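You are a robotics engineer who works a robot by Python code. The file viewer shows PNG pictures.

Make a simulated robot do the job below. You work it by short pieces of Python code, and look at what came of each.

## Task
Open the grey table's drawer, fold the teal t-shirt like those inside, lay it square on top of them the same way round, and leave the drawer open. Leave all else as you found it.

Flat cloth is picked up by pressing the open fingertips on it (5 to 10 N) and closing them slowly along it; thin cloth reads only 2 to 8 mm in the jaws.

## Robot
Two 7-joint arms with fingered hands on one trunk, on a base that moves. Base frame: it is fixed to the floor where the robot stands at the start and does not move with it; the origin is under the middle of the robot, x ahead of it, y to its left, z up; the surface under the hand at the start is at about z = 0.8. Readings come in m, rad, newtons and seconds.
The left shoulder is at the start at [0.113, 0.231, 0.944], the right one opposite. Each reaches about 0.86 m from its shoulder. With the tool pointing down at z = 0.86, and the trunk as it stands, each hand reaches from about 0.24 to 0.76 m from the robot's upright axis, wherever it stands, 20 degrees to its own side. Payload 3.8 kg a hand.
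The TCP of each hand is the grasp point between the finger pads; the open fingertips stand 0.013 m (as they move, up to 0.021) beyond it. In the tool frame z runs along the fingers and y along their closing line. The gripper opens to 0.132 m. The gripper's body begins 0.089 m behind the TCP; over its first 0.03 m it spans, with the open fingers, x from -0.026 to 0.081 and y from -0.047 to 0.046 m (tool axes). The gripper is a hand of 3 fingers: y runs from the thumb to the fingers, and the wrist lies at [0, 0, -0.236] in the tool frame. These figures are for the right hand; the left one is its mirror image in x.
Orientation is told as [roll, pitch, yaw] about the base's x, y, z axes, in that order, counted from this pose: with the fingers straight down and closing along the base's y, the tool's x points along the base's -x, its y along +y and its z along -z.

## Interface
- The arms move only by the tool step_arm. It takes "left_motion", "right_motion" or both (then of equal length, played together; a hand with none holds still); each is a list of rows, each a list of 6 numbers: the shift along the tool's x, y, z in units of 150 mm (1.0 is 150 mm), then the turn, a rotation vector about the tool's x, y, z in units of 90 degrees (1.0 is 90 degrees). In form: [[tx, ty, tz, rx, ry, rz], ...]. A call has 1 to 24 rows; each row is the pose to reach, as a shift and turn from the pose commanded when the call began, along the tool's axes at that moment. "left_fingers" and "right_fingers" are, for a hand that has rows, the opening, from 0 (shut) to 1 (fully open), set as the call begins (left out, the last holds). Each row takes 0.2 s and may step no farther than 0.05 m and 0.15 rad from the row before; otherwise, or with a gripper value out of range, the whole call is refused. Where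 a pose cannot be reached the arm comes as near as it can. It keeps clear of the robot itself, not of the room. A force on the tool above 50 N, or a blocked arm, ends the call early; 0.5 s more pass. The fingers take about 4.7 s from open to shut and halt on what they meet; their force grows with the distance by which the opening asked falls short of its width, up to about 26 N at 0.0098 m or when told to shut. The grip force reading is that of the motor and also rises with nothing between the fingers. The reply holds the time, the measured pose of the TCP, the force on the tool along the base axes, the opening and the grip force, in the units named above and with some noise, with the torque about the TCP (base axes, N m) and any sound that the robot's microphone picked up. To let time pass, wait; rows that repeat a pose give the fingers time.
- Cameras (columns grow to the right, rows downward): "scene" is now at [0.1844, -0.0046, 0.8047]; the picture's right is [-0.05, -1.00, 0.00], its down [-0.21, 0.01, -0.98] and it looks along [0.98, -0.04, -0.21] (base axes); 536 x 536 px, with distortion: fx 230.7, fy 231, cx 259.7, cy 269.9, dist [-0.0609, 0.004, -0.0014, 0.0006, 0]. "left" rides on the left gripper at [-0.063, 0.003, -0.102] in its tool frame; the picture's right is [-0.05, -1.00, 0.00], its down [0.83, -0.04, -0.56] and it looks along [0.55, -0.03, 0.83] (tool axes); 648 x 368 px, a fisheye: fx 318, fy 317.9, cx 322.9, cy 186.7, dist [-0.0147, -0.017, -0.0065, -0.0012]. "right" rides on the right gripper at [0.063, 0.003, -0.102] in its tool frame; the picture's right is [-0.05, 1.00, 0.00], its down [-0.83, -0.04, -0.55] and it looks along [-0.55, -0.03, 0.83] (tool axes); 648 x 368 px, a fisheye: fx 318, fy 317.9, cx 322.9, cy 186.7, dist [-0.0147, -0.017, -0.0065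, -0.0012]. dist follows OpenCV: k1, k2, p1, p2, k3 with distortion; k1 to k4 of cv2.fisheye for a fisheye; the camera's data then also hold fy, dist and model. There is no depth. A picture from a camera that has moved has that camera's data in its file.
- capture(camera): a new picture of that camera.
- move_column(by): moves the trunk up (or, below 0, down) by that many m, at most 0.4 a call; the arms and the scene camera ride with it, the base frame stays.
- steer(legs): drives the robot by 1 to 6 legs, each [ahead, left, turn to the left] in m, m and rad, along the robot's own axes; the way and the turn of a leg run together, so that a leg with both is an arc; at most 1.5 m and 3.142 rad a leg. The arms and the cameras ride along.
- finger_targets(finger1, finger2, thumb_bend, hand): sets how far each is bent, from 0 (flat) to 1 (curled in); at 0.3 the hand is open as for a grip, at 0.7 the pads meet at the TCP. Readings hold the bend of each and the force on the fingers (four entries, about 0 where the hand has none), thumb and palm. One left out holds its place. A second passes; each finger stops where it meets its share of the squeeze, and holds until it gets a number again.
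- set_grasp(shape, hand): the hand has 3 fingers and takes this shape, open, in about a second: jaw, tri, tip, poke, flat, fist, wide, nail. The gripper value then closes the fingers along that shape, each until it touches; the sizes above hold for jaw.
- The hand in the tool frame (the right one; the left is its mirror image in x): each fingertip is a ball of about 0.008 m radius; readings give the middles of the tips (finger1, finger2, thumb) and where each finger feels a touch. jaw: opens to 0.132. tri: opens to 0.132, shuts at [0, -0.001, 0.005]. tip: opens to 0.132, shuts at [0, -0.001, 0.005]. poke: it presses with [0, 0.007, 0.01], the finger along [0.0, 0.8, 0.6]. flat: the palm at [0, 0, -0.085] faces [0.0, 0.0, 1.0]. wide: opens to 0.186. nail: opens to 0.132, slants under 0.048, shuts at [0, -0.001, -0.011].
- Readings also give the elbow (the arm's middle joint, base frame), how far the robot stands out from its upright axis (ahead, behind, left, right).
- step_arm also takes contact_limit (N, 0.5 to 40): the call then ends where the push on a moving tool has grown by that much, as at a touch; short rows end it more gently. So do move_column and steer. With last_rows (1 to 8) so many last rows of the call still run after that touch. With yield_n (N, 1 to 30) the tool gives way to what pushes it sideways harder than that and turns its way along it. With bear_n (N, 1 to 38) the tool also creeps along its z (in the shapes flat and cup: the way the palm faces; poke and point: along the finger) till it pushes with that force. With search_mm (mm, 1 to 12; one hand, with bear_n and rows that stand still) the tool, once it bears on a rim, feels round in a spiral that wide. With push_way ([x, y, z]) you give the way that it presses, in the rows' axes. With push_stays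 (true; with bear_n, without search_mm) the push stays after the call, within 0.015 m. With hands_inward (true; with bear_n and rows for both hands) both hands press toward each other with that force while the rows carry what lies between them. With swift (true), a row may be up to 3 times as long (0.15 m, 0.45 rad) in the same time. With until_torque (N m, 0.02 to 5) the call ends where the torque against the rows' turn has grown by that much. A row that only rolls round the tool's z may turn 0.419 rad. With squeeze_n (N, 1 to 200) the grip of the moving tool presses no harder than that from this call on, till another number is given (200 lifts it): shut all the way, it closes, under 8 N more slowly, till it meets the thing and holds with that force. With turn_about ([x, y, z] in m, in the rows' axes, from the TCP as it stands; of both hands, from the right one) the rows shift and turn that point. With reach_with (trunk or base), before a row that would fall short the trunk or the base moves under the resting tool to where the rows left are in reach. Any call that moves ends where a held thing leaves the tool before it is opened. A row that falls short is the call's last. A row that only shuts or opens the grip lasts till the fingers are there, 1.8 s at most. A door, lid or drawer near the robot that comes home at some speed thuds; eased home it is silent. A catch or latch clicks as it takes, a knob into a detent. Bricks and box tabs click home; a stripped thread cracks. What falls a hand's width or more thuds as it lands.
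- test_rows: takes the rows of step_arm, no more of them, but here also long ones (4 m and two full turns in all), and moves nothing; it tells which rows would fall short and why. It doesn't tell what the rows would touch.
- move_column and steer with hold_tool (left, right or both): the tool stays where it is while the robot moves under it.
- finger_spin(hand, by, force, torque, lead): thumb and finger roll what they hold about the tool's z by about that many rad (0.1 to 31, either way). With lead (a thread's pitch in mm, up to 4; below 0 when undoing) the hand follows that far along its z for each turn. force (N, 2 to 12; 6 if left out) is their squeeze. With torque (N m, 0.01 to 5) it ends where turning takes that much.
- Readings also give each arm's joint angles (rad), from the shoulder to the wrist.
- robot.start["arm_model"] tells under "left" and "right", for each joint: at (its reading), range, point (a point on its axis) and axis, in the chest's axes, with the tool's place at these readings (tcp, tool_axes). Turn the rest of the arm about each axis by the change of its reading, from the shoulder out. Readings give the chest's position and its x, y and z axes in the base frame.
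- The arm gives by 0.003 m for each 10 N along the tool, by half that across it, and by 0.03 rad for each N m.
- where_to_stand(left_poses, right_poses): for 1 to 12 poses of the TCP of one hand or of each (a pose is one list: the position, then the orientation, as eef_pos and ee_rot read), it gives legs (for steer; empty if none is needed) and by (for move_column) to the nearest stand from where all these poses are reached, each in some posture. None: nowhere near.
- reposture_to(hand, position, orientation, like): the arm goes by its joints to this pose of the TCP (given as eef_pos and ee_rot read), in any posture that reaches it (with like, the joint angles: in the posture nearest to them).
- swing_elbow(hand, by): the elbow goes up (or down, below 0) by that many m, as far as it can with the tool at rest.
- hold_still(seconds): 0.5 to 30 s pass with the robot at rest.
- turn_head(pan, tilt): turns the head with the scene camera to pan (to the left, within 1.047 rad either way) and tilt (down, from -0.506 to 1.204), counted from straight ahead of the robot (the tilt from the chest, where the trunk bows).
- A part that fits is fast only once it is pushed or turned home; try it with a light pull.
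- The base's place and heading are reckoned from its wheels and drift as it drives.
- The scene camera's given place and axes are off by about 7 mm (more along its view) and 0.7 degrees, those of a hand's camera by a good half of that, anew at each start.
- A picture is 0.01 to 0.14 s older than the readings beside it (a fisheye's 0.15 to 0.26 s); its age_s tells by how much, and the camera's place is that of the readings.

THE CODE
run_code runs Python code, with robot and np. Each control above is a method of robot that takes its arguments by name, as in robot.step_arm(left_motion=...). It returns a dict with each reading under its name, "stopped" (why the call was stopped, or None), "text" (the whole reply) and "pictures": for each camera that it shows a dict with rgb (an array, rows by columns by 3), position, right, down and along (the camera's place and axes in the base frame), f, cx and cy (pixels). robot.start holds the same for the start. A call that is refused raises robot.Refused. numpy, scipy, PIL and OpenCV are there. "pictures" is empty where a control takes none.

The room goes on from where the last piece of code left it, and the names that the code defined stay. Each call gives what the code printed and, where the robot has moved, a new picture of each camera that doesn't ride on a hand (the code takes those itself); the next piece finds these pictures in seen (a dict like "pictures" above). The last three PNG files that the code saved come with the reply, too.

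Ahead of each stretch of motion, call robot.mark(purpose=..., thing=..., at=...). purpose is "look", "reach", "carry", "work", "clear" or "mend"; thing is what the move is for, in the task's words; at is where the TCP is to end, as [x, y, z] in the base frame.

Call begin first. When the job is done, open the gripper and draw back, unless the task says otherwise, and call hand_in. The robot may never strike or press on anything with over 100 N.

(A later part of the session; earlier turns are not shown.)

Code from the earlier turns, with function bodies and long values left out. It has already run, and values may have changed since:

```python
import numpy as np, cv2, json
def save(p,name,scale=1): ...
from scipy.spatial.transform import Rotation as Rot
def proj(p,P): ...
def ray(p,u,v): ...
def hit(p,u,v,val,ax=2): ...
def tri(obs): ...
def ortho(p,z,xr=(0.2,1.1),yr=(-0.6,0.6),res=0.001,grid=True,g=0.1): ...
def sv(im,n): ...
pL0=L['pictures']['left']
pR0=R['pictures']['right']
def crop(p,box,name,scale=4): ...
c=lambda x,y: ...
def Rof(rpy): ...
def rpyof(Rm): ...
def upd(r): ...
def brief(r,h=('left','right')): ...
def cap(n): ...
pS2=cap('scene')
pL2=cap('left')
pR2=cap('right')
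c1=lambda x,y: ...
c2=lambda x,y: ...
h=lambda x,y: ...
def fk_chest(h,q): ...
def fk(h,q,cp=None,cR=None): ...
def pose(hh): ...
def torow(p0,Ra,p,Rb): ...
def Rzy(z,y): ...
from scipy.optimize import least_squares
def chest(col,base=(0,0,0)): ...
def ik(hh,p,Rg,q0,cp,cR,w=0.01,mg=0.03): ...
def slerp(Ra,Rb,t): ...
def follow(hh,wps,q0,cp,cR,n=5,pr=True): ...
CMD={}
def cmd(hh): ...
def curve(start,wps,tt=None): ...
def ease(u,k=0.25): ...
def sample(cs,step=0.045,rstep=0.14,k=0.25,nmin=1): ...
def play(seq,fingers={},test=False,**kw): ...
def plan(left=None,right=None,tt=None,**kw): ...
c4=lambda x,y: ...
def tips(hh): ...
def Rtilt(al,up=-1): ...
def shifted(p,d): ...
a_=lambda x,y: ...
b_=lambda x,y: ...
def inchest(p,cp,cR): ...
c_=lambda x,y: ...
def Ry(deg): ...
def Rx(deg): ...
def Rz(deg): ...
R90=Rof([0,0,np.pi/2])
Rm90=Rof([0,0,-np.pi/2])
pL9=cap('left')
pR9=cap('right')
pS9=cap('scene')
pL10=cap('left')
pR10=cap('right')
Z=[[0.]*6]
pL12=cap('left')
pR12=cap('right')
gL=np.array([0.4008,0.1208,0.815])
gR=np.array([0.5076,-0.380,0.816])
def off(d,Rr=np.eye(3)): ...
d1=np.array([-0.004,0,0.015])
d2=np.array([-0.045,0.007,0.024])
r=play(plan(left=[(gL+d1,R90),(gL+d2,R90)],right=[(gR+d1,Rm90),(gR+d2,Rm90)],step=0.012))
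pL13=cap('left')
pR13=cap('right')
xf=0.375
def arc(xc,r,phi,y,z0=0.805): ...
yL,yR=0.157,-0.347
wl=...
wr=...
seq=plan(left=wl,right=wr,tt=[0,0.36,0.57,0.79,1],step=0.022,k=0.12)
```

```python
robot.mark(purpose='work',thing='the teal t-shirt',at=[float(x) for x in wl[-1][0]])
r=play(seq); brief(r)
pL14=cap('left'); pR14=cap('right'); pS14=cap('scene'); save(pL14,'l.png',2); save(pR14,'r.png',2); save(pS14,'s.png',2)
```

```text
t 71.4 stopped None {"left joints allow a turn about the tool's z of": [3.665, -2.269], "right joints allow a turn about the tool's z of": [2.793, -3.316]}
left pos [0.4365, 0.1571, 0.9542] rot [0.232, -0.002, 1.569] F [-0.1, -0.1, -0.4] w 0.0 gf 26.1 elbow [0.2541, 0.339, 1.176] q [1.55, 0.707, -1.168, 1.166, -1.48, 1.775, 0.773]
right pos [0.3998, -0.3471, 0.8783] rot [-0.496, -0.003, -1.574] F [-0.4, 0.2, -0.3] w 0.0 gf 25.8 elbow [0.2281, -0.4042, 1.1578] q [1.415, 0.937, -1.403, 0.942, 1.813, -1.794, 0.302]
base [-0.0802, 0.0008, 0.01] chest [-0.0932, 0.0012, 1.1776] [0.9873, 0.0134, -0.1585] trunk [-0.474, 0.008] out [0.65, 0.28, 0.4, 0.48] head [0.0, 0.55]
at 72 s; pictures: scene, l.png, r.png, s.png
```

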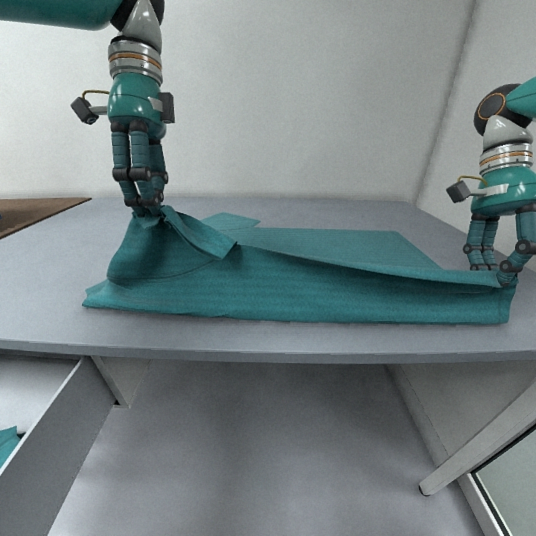

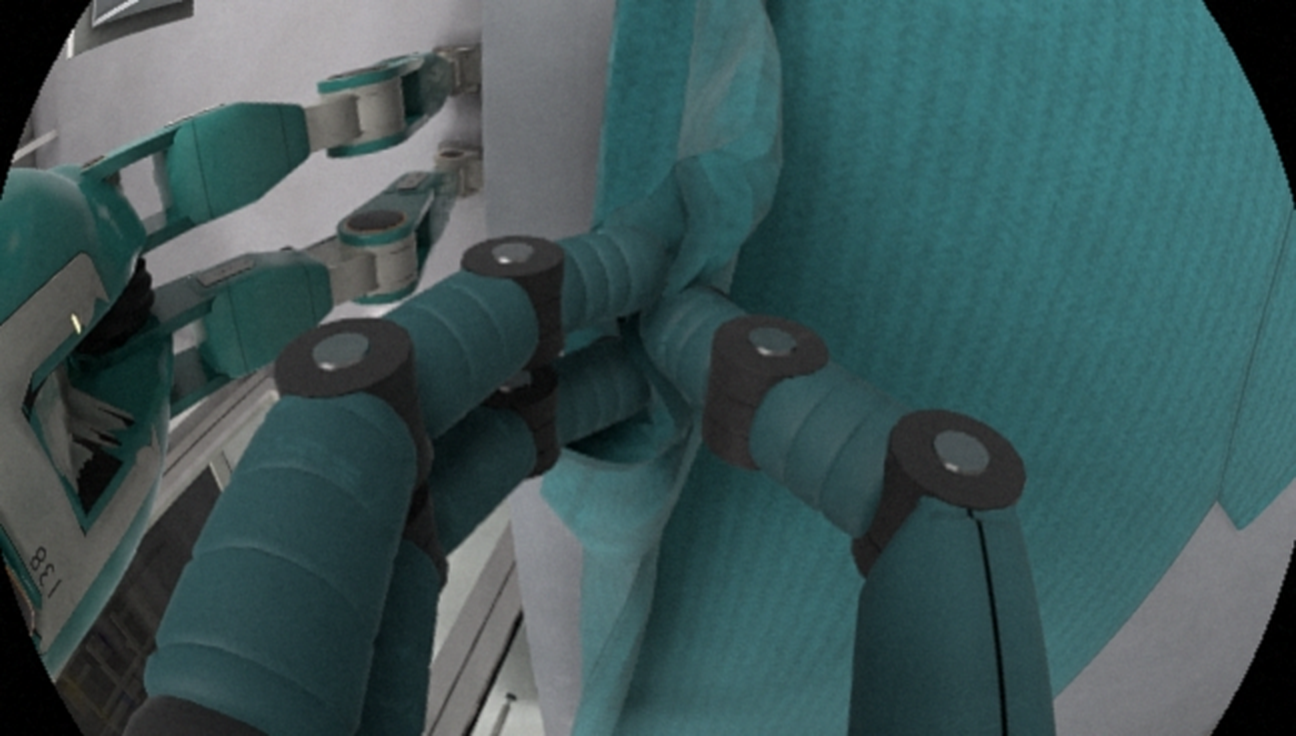

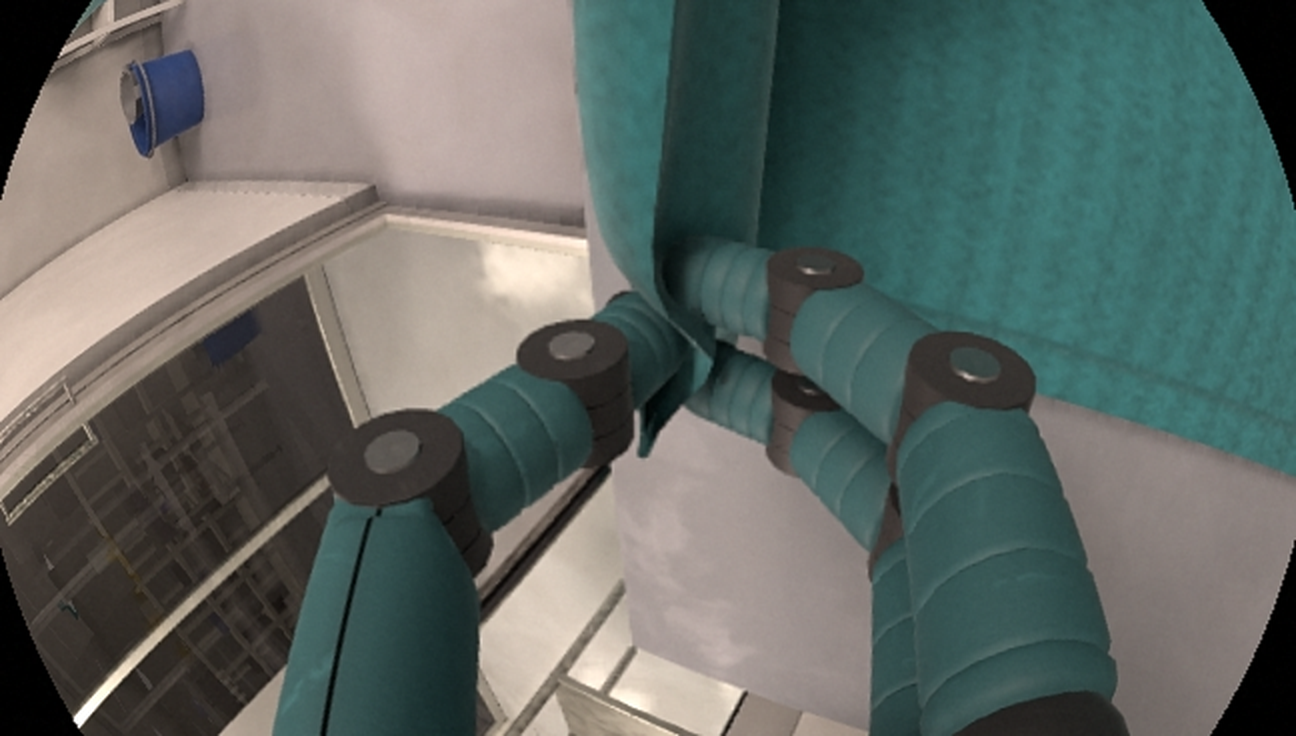

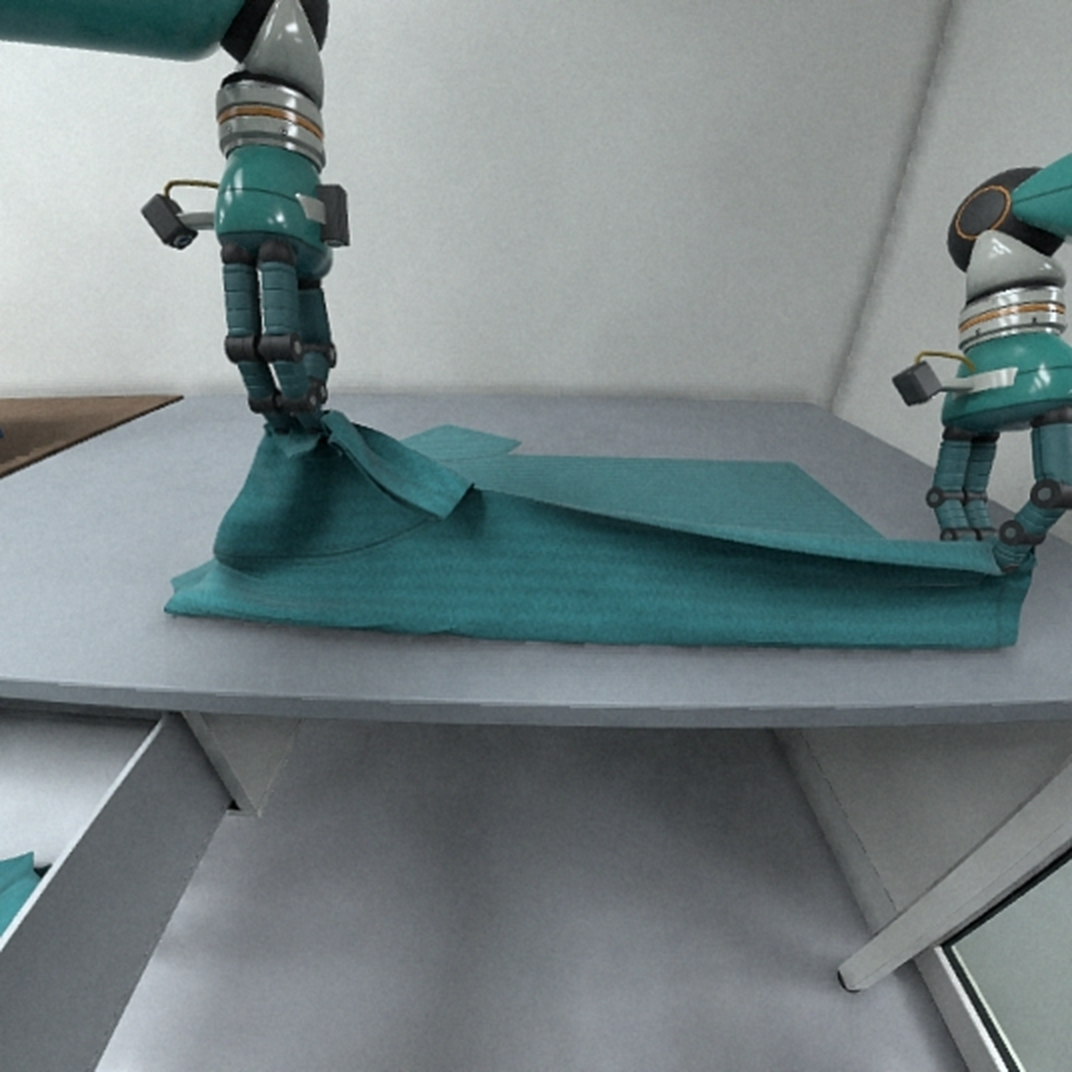

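```python
def corr(p,x):
    M=np.stack([p['right'],p['down'],p['along']],1); M2=M@Rot.from_rotvec(x[:3]).as_matrix()
    q=dict(p); q['position']=np.array(p['position'])+M@x[3:6]; q['right'],q['down'],q['along']=M2.T; return q
# features in the first stand (shirt flat), seen by all three cameras; unknown points on z=0.803
F={'tip':[('S',pS2,(579,862)),('L',pL2,(646,254)),('R',pR2,(1036,68)),('L',pL0,(644,422)),('R',pR0,(1227,152))],
   'cuff':[('S',pS2,(866,863)),('L',pL2,(801,181)),('R',pR2,(901,143)),('L',pL0,(893,312))],
   'pit':[('S',pS2,(832,792)),('L',pL2,(787,127)),('R',pR2,(915,193)),('L',pL0,(878,229))],
   'sh':[('S',pS2,(559,643)),('L',pL2,(522,68)),('R',pR2,(1094,241)),('L',pL0,(427,129))],
   'ftip':[('S',pS2,(778,506)),('R',pR2,(897,609))],
   'fcuff':[('S',pS2,(861,534)),('R',pR2,(823,586))],
   'hem':[('L',pL2,(1134,198)),('R',pR2,(443,211)),('L',pL0,(1275,309))],
   'tabR':[('L',pL2,(1188,329)),('R',pR2,(226,92)),('R',pR0,(44,183))],
   # second stand
   'tip9':[('L',pL9,(528,152)),('R',pR9,(1022,149)),('L',pL10,(450,194)),('S',pS9,(646,762))],
   'cuff9':[('L',pL9,(697,427)),('R',pR9,(885,225)),('L',pL10,(694,540)),('S',pS9,(876,768))],
   'hem9':[('R',pR9,(452,287)),('R',pR10,(579,331))],
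   'tabFR':[('R',pR9,(425,651)),('S',pS14,(812,402))]}
names=list(F); zz={n:(0.800 if n.startswith('tab') else 0.803) for n in names}
X0=np.array([hit(F[n][0][1],*h(*F[n][0][2]),zz[n])[:2] for n in names])
def res(v):
    C={'S':v[0:6],'L':v[6:12],'R':v[12:18]}; P=v[18:].reshape(-1,2); o=[]
    for n,pp in zip(names,P):
        for c,p,uv in F[n]: o+=list(proj(corr(p,C[c]),np.r_[pp,zz[n]])-h(*uv))
    for c,k in(('S',1),('L',0.55),('R',0.55)): o+=list(C[c][:3]/(0.01*k))+list(C[c][3:]/(0.006*k))
    return np.array(o)
o=least_squares(res,np.r_[np.zeros(18),X0.ravel()]); CAL={'scene':o.x[:6],'left':o.x[6:12],'right':o.x[12:18]}
print(np.round(o.x[:18].reshape(3,6),4),np.round(o.fun[:-18],1))
for n,pp in zip(names,o.x[18:].reshape(-1,2)): print(n,np.round(pp,4))
def cc(n): return corr(cap(n),CAL[n])
S=corr(pS14,CAL['scene'])
for n,uv in dict(farhem=(793,463),farpit=(510,456),fartip=(447,425),farcuff=(521,441),creaseHem=(1015,646),creaseMid=(600,642),creaseSh=(165,612)).items(): print(n,np.round(hit(S,*h(*uv),0.803),3))
Lc=corr(pL14,CAL['left']); print('farpit L',hit(Lc,*h(1219,502),0.803),'cuff',hit(Lc,*h(1240,530),0.803),'crease',hit(Lc,*h(615,10),0.806))
```

```text
[[ 0.0031  0.0041 -0.0045  0.0024  0.0002  0.0084]
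 [-0.0046 -0.0001 -0.0025  0.0037 -0.0001  0.0051]
 [ 0.0049  0.0014 -0.0058 -0.0029  0.0011  0.0009]] [ 0.9 -0.2 -0.3  0.7 -0.2 -0.9 -1.   0.  -0.7  0.3 -0.5  0.1  0.  -0.4
 -0.4 -1.1  0.3 -0.5  0.1 -1.8 -0.2  0.7  0.2 -0.7  0.7  0.4  0.2  0.3
  0.   0.6  0.5  0.4 -0.  -0.3  0.  -0.3 -0.  -0.1  0.3  0.4  0.4  0.3
 -0.2 -0.2 -0.2 -0.3  0.1 -0.1 -0.2 -0.1 -0.1 -0.6  0.1  0.4  0.9 -0.1
  0.3  0.6 -0.3  0.5 -1.2  1.1  0.3 -0.2 -0.5  0.6 -0.1 -0.8  0.4  0.8
  0.8  0.2 -0.1  0.3  0.1 -0.   0.1 -0.1]
tip [0.3496 0.1187]
cuff [ 0.4332 -0.0165]
pit [0.4796 0.0028]
sh [0.5208 0.2305]
ftip [1.1084 0.1098]
fcuff [ 1.0269 -0.02  ]
hem [ 0.4797 -0.4139]
tabR [ 0.3264 -0.6175]
tip9 [0.3482 0.1217]
cuff9 [ 0.4316 -0.0153]
hem9 [ 0.4794 -0.4099]
tabFR [ 1.1274 -0.624 ]
farhem [ 0.755 -0.39   0.803]
farpit [0.765 0.022 0.803]
fartip [0.91  0.136 0.803]
farcuff [0.831 0.007 0.803]
creaseHem [ 0.377 -0.387  0.803]
creaseMid [ 0.385 -0.057  0.803]
creaseSh [0.409 0.298 0.803]
farpit L [0.77338198 0.02770891 0.803     ] cuff [0.81977775 0.00667331 0.803     ] crease [0.39054951 0.21212574 0.806     ]
at 72 s; pictures: none, as the robot has not moved
```

```python
robot.mark(purpose='work',thing='the teal t-shirt',at=[0.4365,0.157,0.954])
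r=upd(robot.steer(legs=[[0.17,0.0,0.0]],hold_tool='both')); CMD.clear(); brief(r)
pl,Rl=cmd('left'); pr,Rr_=cmd('right')
wl=[(np.array([0.505,yL,0.90]),Ry(33)@R90),(np.array([0.537,yL,0.838]),Ry(52)@R90)]
wr=[(np.array([0.425,yR,0.862]),Ry(43)@Rm90),(np.array([0.438,yR,0.838]),Ry(55)@Rm90)]
seq=plan(left=wl,right=wr,tt=[0,0.55,1],step=0.02,rstep=0.08); play(seq,test=True)
```

```text
t 76.0 stopped None {}
left pos [0.4351, 0.1596, 0.9534] rot [0.231, -0.002, 1.573] F [0.5, -0.1, -0.3] w 0.0 gf 26.0 elbow [0.3751, 0.435, 1.1739] q [1.417, 1.004, -1.119, 2.005, -1.379, 1.674, 1.295]
right pos [0.3986, -0.3449, 0.8782] rot [-0.501, -0.003, -1.571] F [-0.2, -0.3, 0.0] w 0.0 gf 25.8 elbow [0.2879, -0.5098, 1.1951] q [1.248, 1.422, -1.374, 1.862, 1.857, -1.581, 0.686]
base [0.0862, 0.0044, 0.011] chest [0.0761, 0.0048, 1.1772] [0.9867, 0.0161, -0.1615] trunk [-0.473, 0.008] out [0.48, 0.28, 0.49, 0.59] head [0.0, 0.55]
13 rows; ['left hand would fall short: row 11, 12, 13 (row 11: joint 6 at its end (1 is at the shoulder); short by 0.007 m and 0.035 rad; the last pose is in reach with the trunk moved by -0.1 m; with reach_with the robot looks for a place from which the rows are in reach)']
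at 76 s; pictures: scene
```

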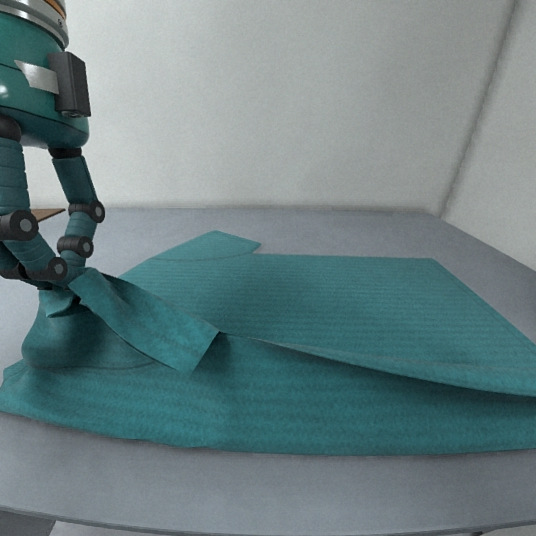

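```python
camR=dict(position=[0.063,0.003,-0.102],right=[-0.05,1.0,0.0],down=[-0.83,-0.04,-0.55],along=[-0.55,-0.03,0.83],f=318,fy=317.9,cx=322.9,cy=186.7,dist=[-0.0147,-0.017,-0.0065,-0.0012],model='fisheye')
for n,uv,x in[('f dist shut',(816,264),0.022),('f mid shut',(975,364),0.023),('t dist shut',(572,346),0.010),('t mid shut',(392,452),0.011),('f dist .05',(936,270),0.022),('f mid .05',(1076,380),0.023),('t dist .05',(407,360),0.01),('t mid .05',(254,484),0.011)]:
    print(n,np.round(hit(camR,*h(*uv),x,0),4))
S=cc('scene')
for n,uv in dict(farhem=(433,259),farpit=(252,254),fartip=(215,231),crease1=(500,452),crease2=(260,452),crease3=(2,412)).items(): print(n,np.round(hit(S,*uv,0.803),3))
```

```text
f dist shut [ 0.022   0.0281 -0.0103]
f mid shut [ 0.023   0.0415 -0.0425]
t dist shut [ 0.01   -0.0122 -0.0128]
t mid shut [ 0.011  -0.0347 -0.0402]
f dist .05 [ 0.022   0.0486 -0.0128]
f mid .05 [ 0.023   0.0552 -0.0471]
t dist .05 [ 0.01   -0.0411 -0.0146]
t mid .05 [ 0.011  -0.0553 -0.0474]
farhem [ 0.754 -0.387  0.803]
farpit [0.767 0.029 0.803]
fartip [0.904 0.139 0.803]
crease1 [ 0.376 -0.218  0.803]
crease2 [0.383 0.006 0.803]
crease3 [0.401 0.279 0.803]
at 80 s; pictures: none, as the robot has not moved
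```

```python
wl=[(np.array([0.503,yL,0.90]),Ry(29)@R90),(np.array([0.536,yL,0.837]),Ry(42)@R90)]
wr=[(np.array([0.423,yR,0.863]),Ry(43)@Rm90),(np.array([0.436,yR,0.842]),Ry(55)@Rm90)]
seq=plan(left=wl,right=wr,tt=[0,0.55,1],step=0.018,rstep=0.07); play(seq,test=True)
robot.mark(purpose='work',thing='the teal t-shirt',at=[0.536,yL,0.837])
r=play(seq); brief(r)
pS15=cc('scene'); pL15=cc('left'); pR15=cc('right'); save(pL15,'l.png',2); save(pR15,'r.png',2); save(pS15,'s.png',2)
```

```text
12 rows; ['every row is in reach']
t 85.9 stopped None {"left joints allow a turn about the tool's z of": [3.491, -2.443], "right joints allow a turn about the tool's z of": [2.793, -3.316]}
left pos [0.5361, 0.1576, 0.8373] rot [0.731, -0.002, 1.567] F [0.4, -0.3, -0.1] w 0.0 gf 25.9 elbow [0.425, 0.256, 1.1] q [1.435, 0.379, -1.367, 0.571, -1.293, 1.941, 0.468]
right pos [0.4358, -0.347, 0.8425] rot [-0.955, 0.0, -1.572] F [-0.2, 0.1, -0.1] w 0.0 gf 26.0 elbow [0.3799, -0.418, 1.13] q [1.316, 0.969, -1.625, 1.096, 2.058, -1.923, 0.358]
base [0.0863, 0.0044, 0.011] chest [0.0754, 0.005, 1.1776] [0.9872, 0.0161, -0.1588] trunk [-0.473, 0.008] out [0.67, 0.28, 0.32, 0.5] head [0.0, 0.55]
at 86 s; pictures: scene, l.png, r.png, s.png
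```

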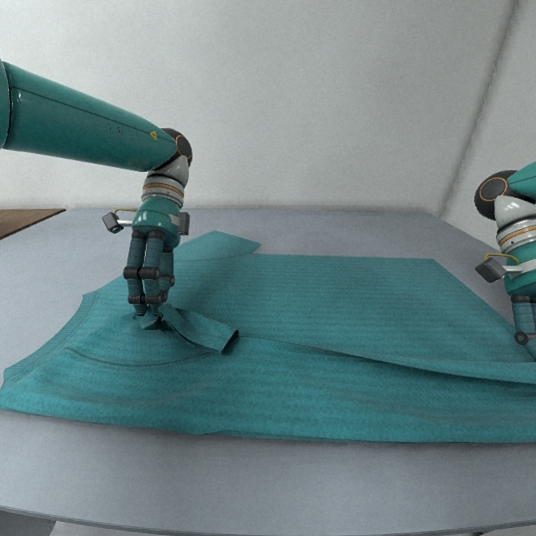

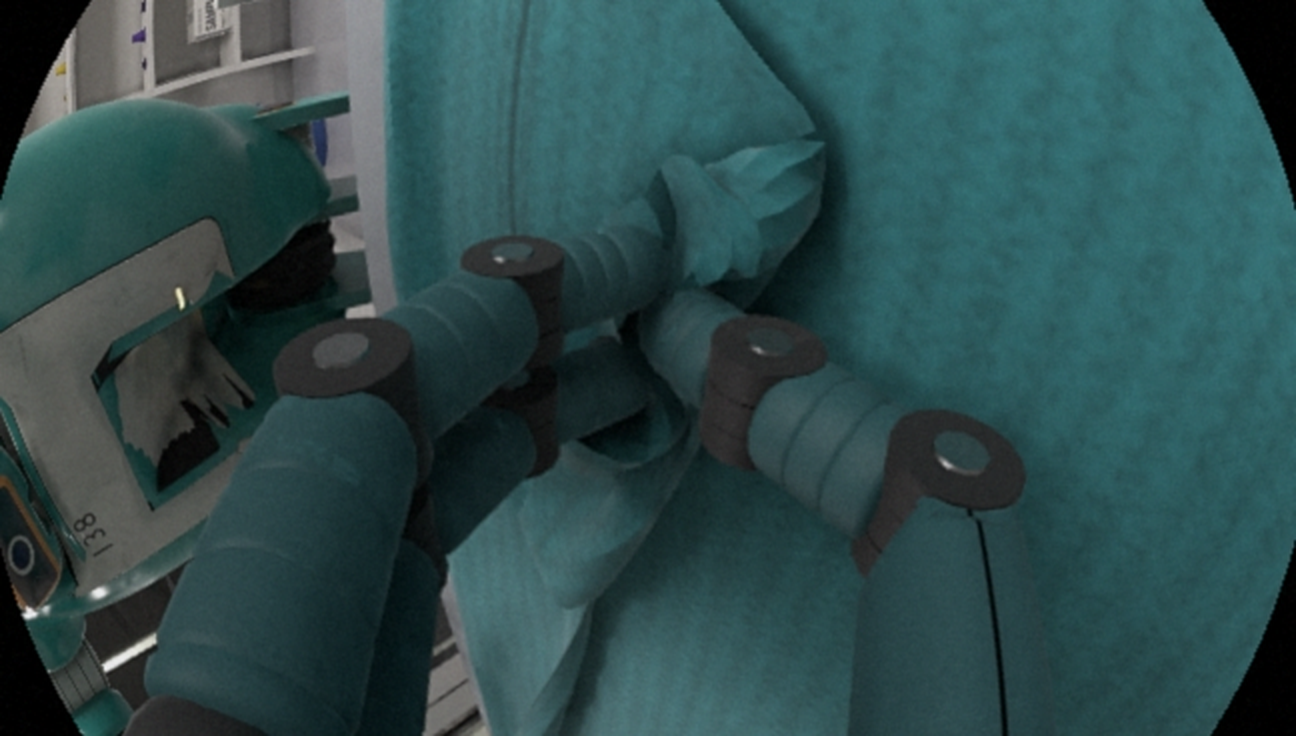

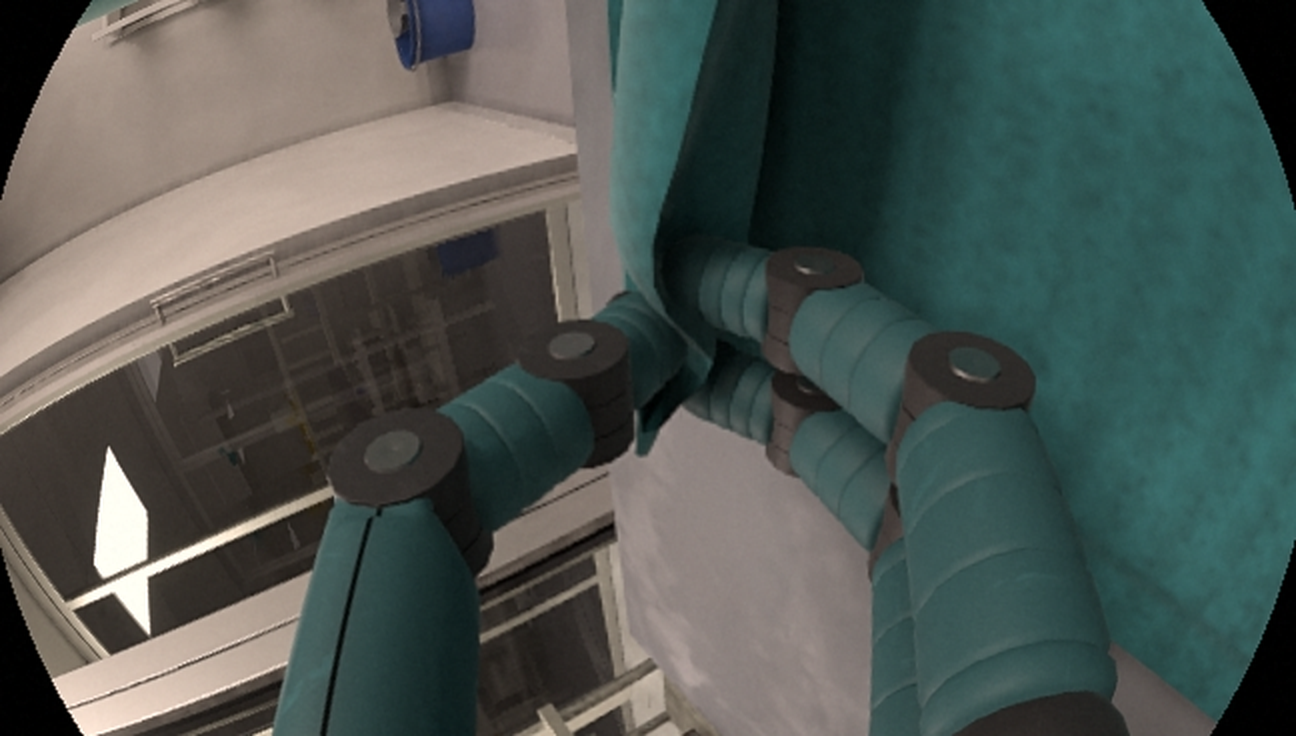

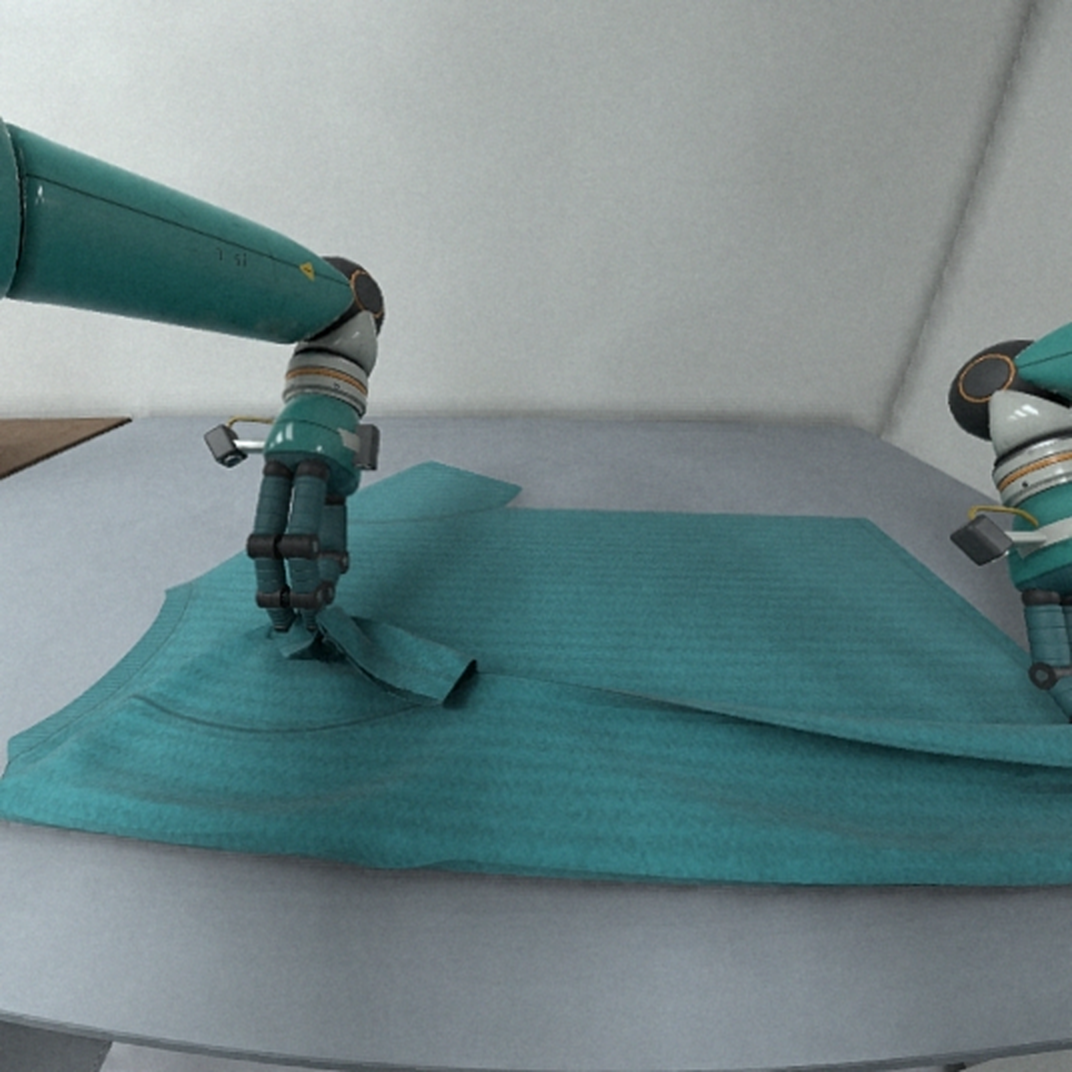

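```python
for n,uv in dict(farhem=(867,519),farpit=(503,508),c1=(1060,884),c2=(800,884),c3=(520,873),c4=(250,850),c5=(5,822),colN=(8,742),colF=(165,592)).items(): print(n,np.round(hit(pS15,*h(*uv),0.803),3),np.round(hit(pS15,*h(*uv),0.807),3))
print('L crease',hit(pL15,*h(384,100),0.812),hit(pL15,*h(390,280),0.812),hit(pL15,*h(490,730),0.812))
print('R crease',hit(pR15,*h(608,20),0.812))
sv(ortho(pS15,0.805,xr=(0.3,1.0),yr=(-0.5,0.45),res=0.001,g=0.05),'o.png')
```

```text
farhem [ 0.755 -0.388  0.803] [ 0.747 -0.382  0.807]
farpit [0.769 0.031 0.803] [0.762 0.031 0.807]
c1 [ 0.382 -0.257  0.803] [ 0.38  -0.253  0.807]
c2 [ 0.39  -0.126  0.803] [ 0.389 -0.124  0.807]
c3 [0.396 0.006 0.803] [0.395 0.006 0.807]
c4 [0.401 0.14  0.803] [0.399 0.137 0.807]
c5 [0.402 0.281 0.803] [0.4   0.276 0.807]
colN [0.449 0.325 0.803] [0.446 0.32  0.807]
colF [0.603 0.322 0.803] [0.598 0.316 0.807]
L crease [0.39432643 0.18416617 0.812     ] [0.38330323 0.11003011 0.812     ] [ 0.36347133 -0.33056706  0.812     ]
R crease [ 0.37655364 -0.2882607   0.812     ]
at 86 s; pictures: o.png
```

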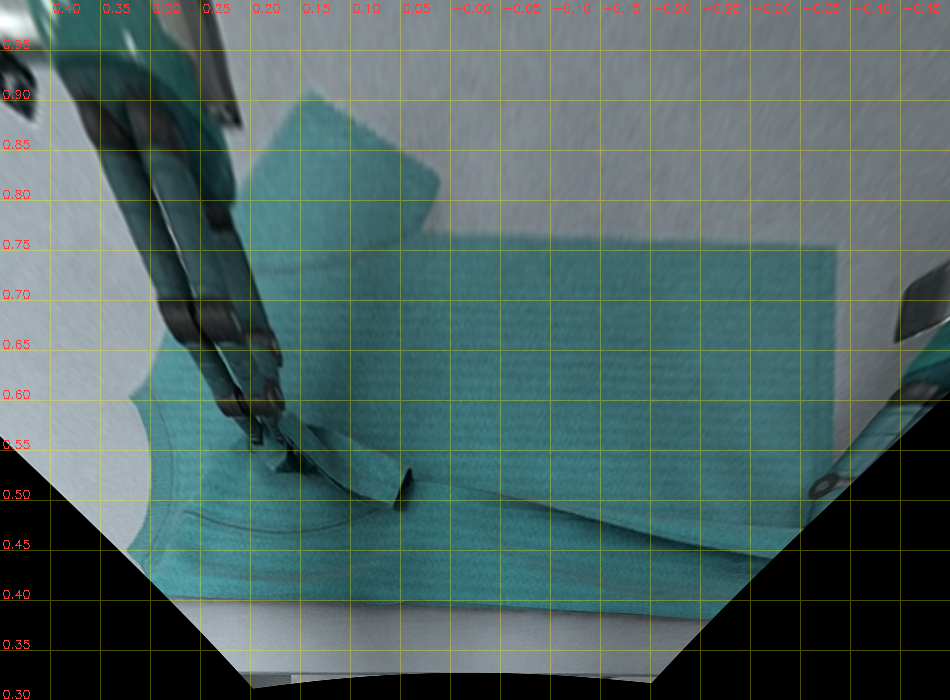

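```python
robot.mark(purpose='work',thing='the teal t-shirt',at=[0.514,yL,0.836])
r=play(plan(left=[(np.array([0.514,yL,0.836]),Ry(45)@R90)],right=[(np.array([0.424,yR,0.842]),Ry(55)@Rm90)],step=0.008))
robot.mark(purpose='clear',thing='the teal t-shirt',at=[0.514,yL,0.838])
r=play({hh:[(cmd(hh)[0]+[0,0,0.002],cmd(hh)[1])]*5 for hh in('left','right')},fingers={'left':0.25,'right':0.25}); brief(r)
pS16=cc('scene'); pL16=cc('left'); pR16=cc('right'); save(pL16,'l.png',2); save(pR16,'r.png',2); save(pS16,'s.png',2)
for n,uv in dict(c1=(1060,884),c2=(800,884)).items(): pass
```

```text
t 88.8 stopped None {'left_mean force': [0.35, 0.26, 0.15], 'right_mean force': [-0.32, -0.28, -0.15], "left joints allow a turn about the tool's z of": [3.491, -2.443], "right joints allow a turn about the tool's z of": [2.793, -3.316]}
left pos [0.514, 0.1566, 0.8377] rot [0.782, -0.002, 1.573] F [0.4, 0.3, 0.2] w 0.0344 gf 0.1 elbow [0.424, 0.278, 1.1] q [1.422, 0.447, -1.419, 0.723, -1.196, 1.925, 0.557]
right pos [0.4242, -0.3469, 0.8439] rot [-0.961, 0.0, -1.573] F [-0.3, -0.4, 0.0] w 0.0328 gf 0.2 elbow [0.3791, -0.425, 1.1411] q [1.353, 1.004, -1.703, 1.173, 2.108, -1.873, 0.372]
base [0.0863, 0.0044, 0.011] chest [0.0759, 0.0047, 1.1772] [0.9869, 0.0162, -0.1607] trunk [-0.473, 0.008] out [0.66, 0.28, 0.34, 0.51] head [0.0, 0.55]
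at 89 s; pictures: scene, l.png, r.png, s.png
```

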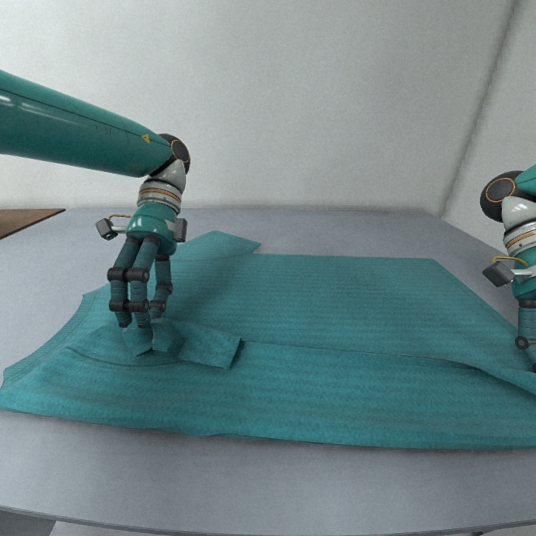

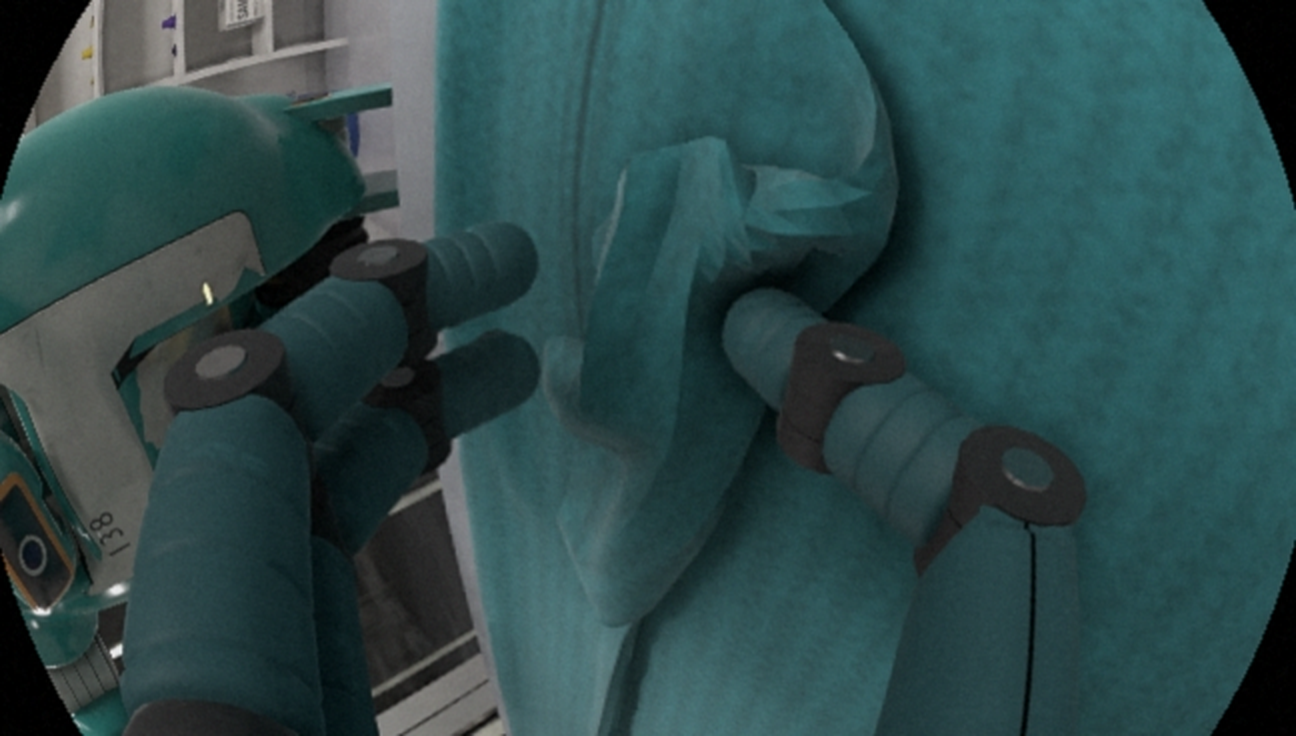

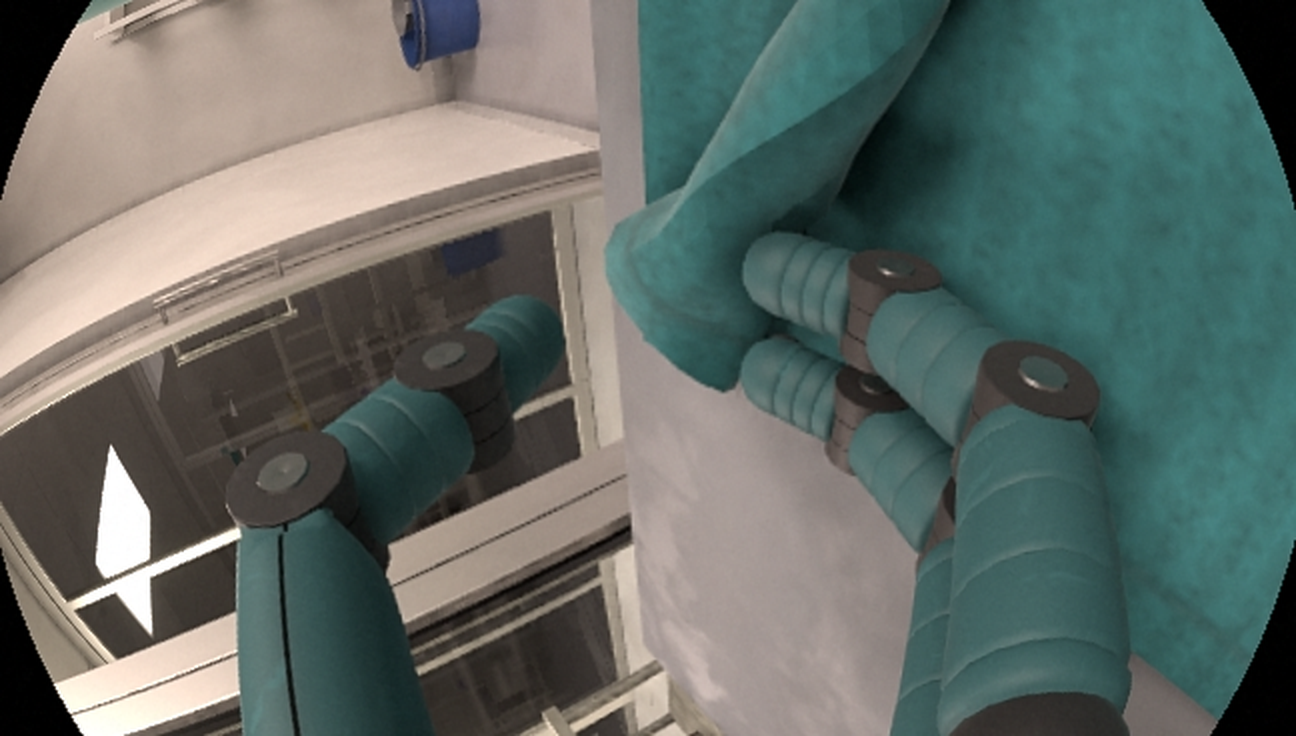

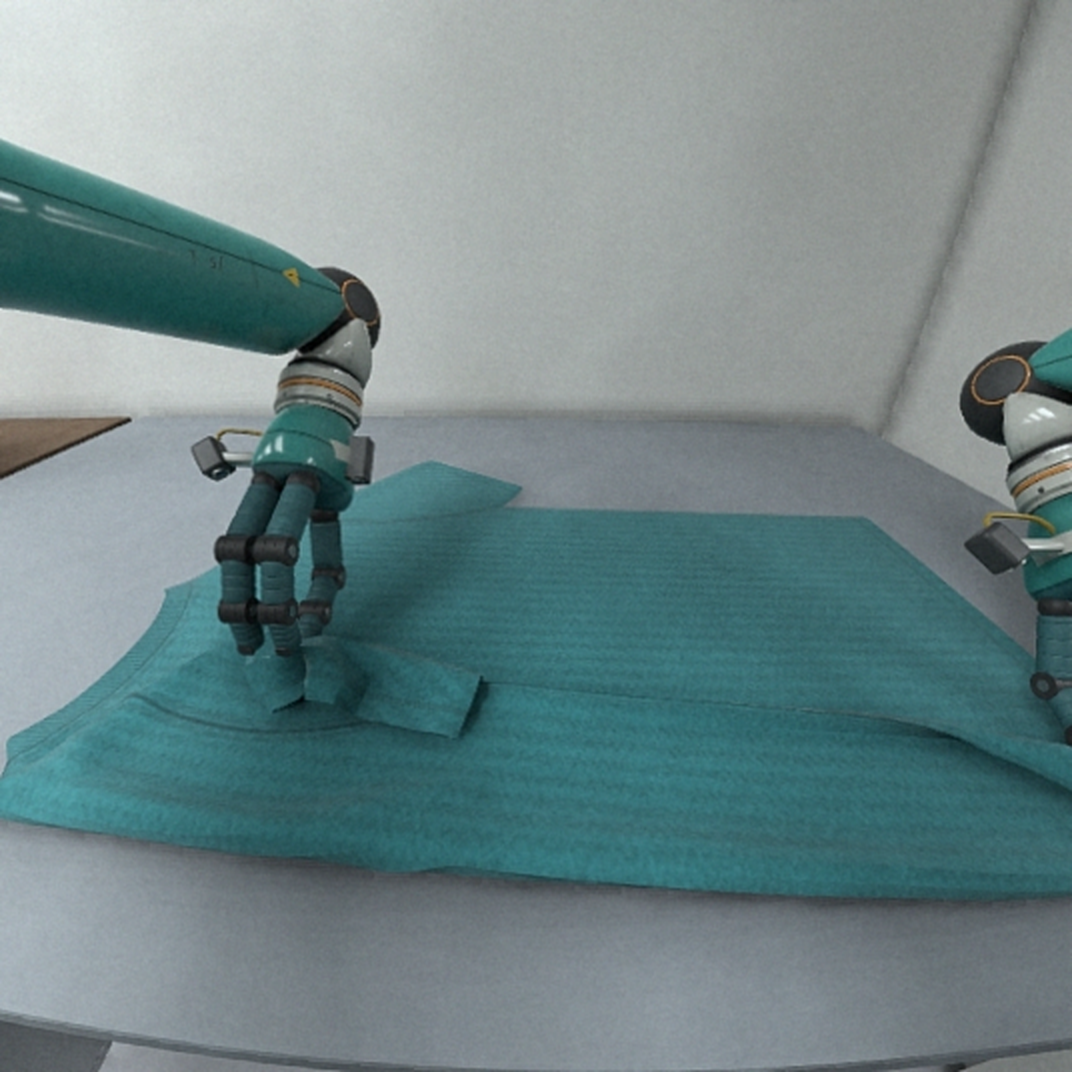

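```python
robot.mark(purpose='clear',thing='the teal t-shirt',at=[0.49,0.13,0.92])
seq=plan(left=[(np.array([0.52,0.155,0.865]),Ry(35)@R90),(np.array([0.49,0.14,0.92]),R90)],right=[(np.array([0.432,yR,0.872]),Ry(42)@Rm90),(np.array([0.41,-0.335,0.92]),Rm90)],tt=[0,0.35,1],step=0.03)
r=play(seq); brief(r)
pS17=cc('scene'); pL17=cc('left'); pR17=cc('right'); save(pL17,'l.png',2); save(pR17,'r.png',2); save(pS17,'s.png',2)
```

```text
t 91.5 stopped None {"left joints allow a turn about the tool's z of": [4.189, -1.571], "right joints allow a turn about the tool's z of": [2.094, -3.84]}
left pos [0.4896, 0.1397, 0.9202] rot [0.002, 0.0, 1.569] F [0.4, 0.1, -0.5] w 0.0344 gf 0.1 elbow [0.3872, 0.4179, 1.1951] q [1.536, 0.972, -1.342, 1.979, -1.592, 1.442, 1.312]
right pos [0.4099, -0.3351, 0.92] rot [0.0, -0.005, -1.567] F [-0.2, -0.4, -0.2] w 0.0328 gf 0.1 elbow [0.2142, -0.5339, 1.2619] q [1.466, 1.733, -1.524, 2.306, 1.587, -1.208, 0.899]
base [0.0863, 0.0044, 0.011] chest [0.0759, 0.0047, 1.1772] [0.9868, 0.0162, -0.1609] trunk [-0.473, 0.008] out [0.47, 0.28, 0.48, 0.62] head [0.0, 0.55]
at 91 s; pictures: scene, l.png, r.png, s.png
```

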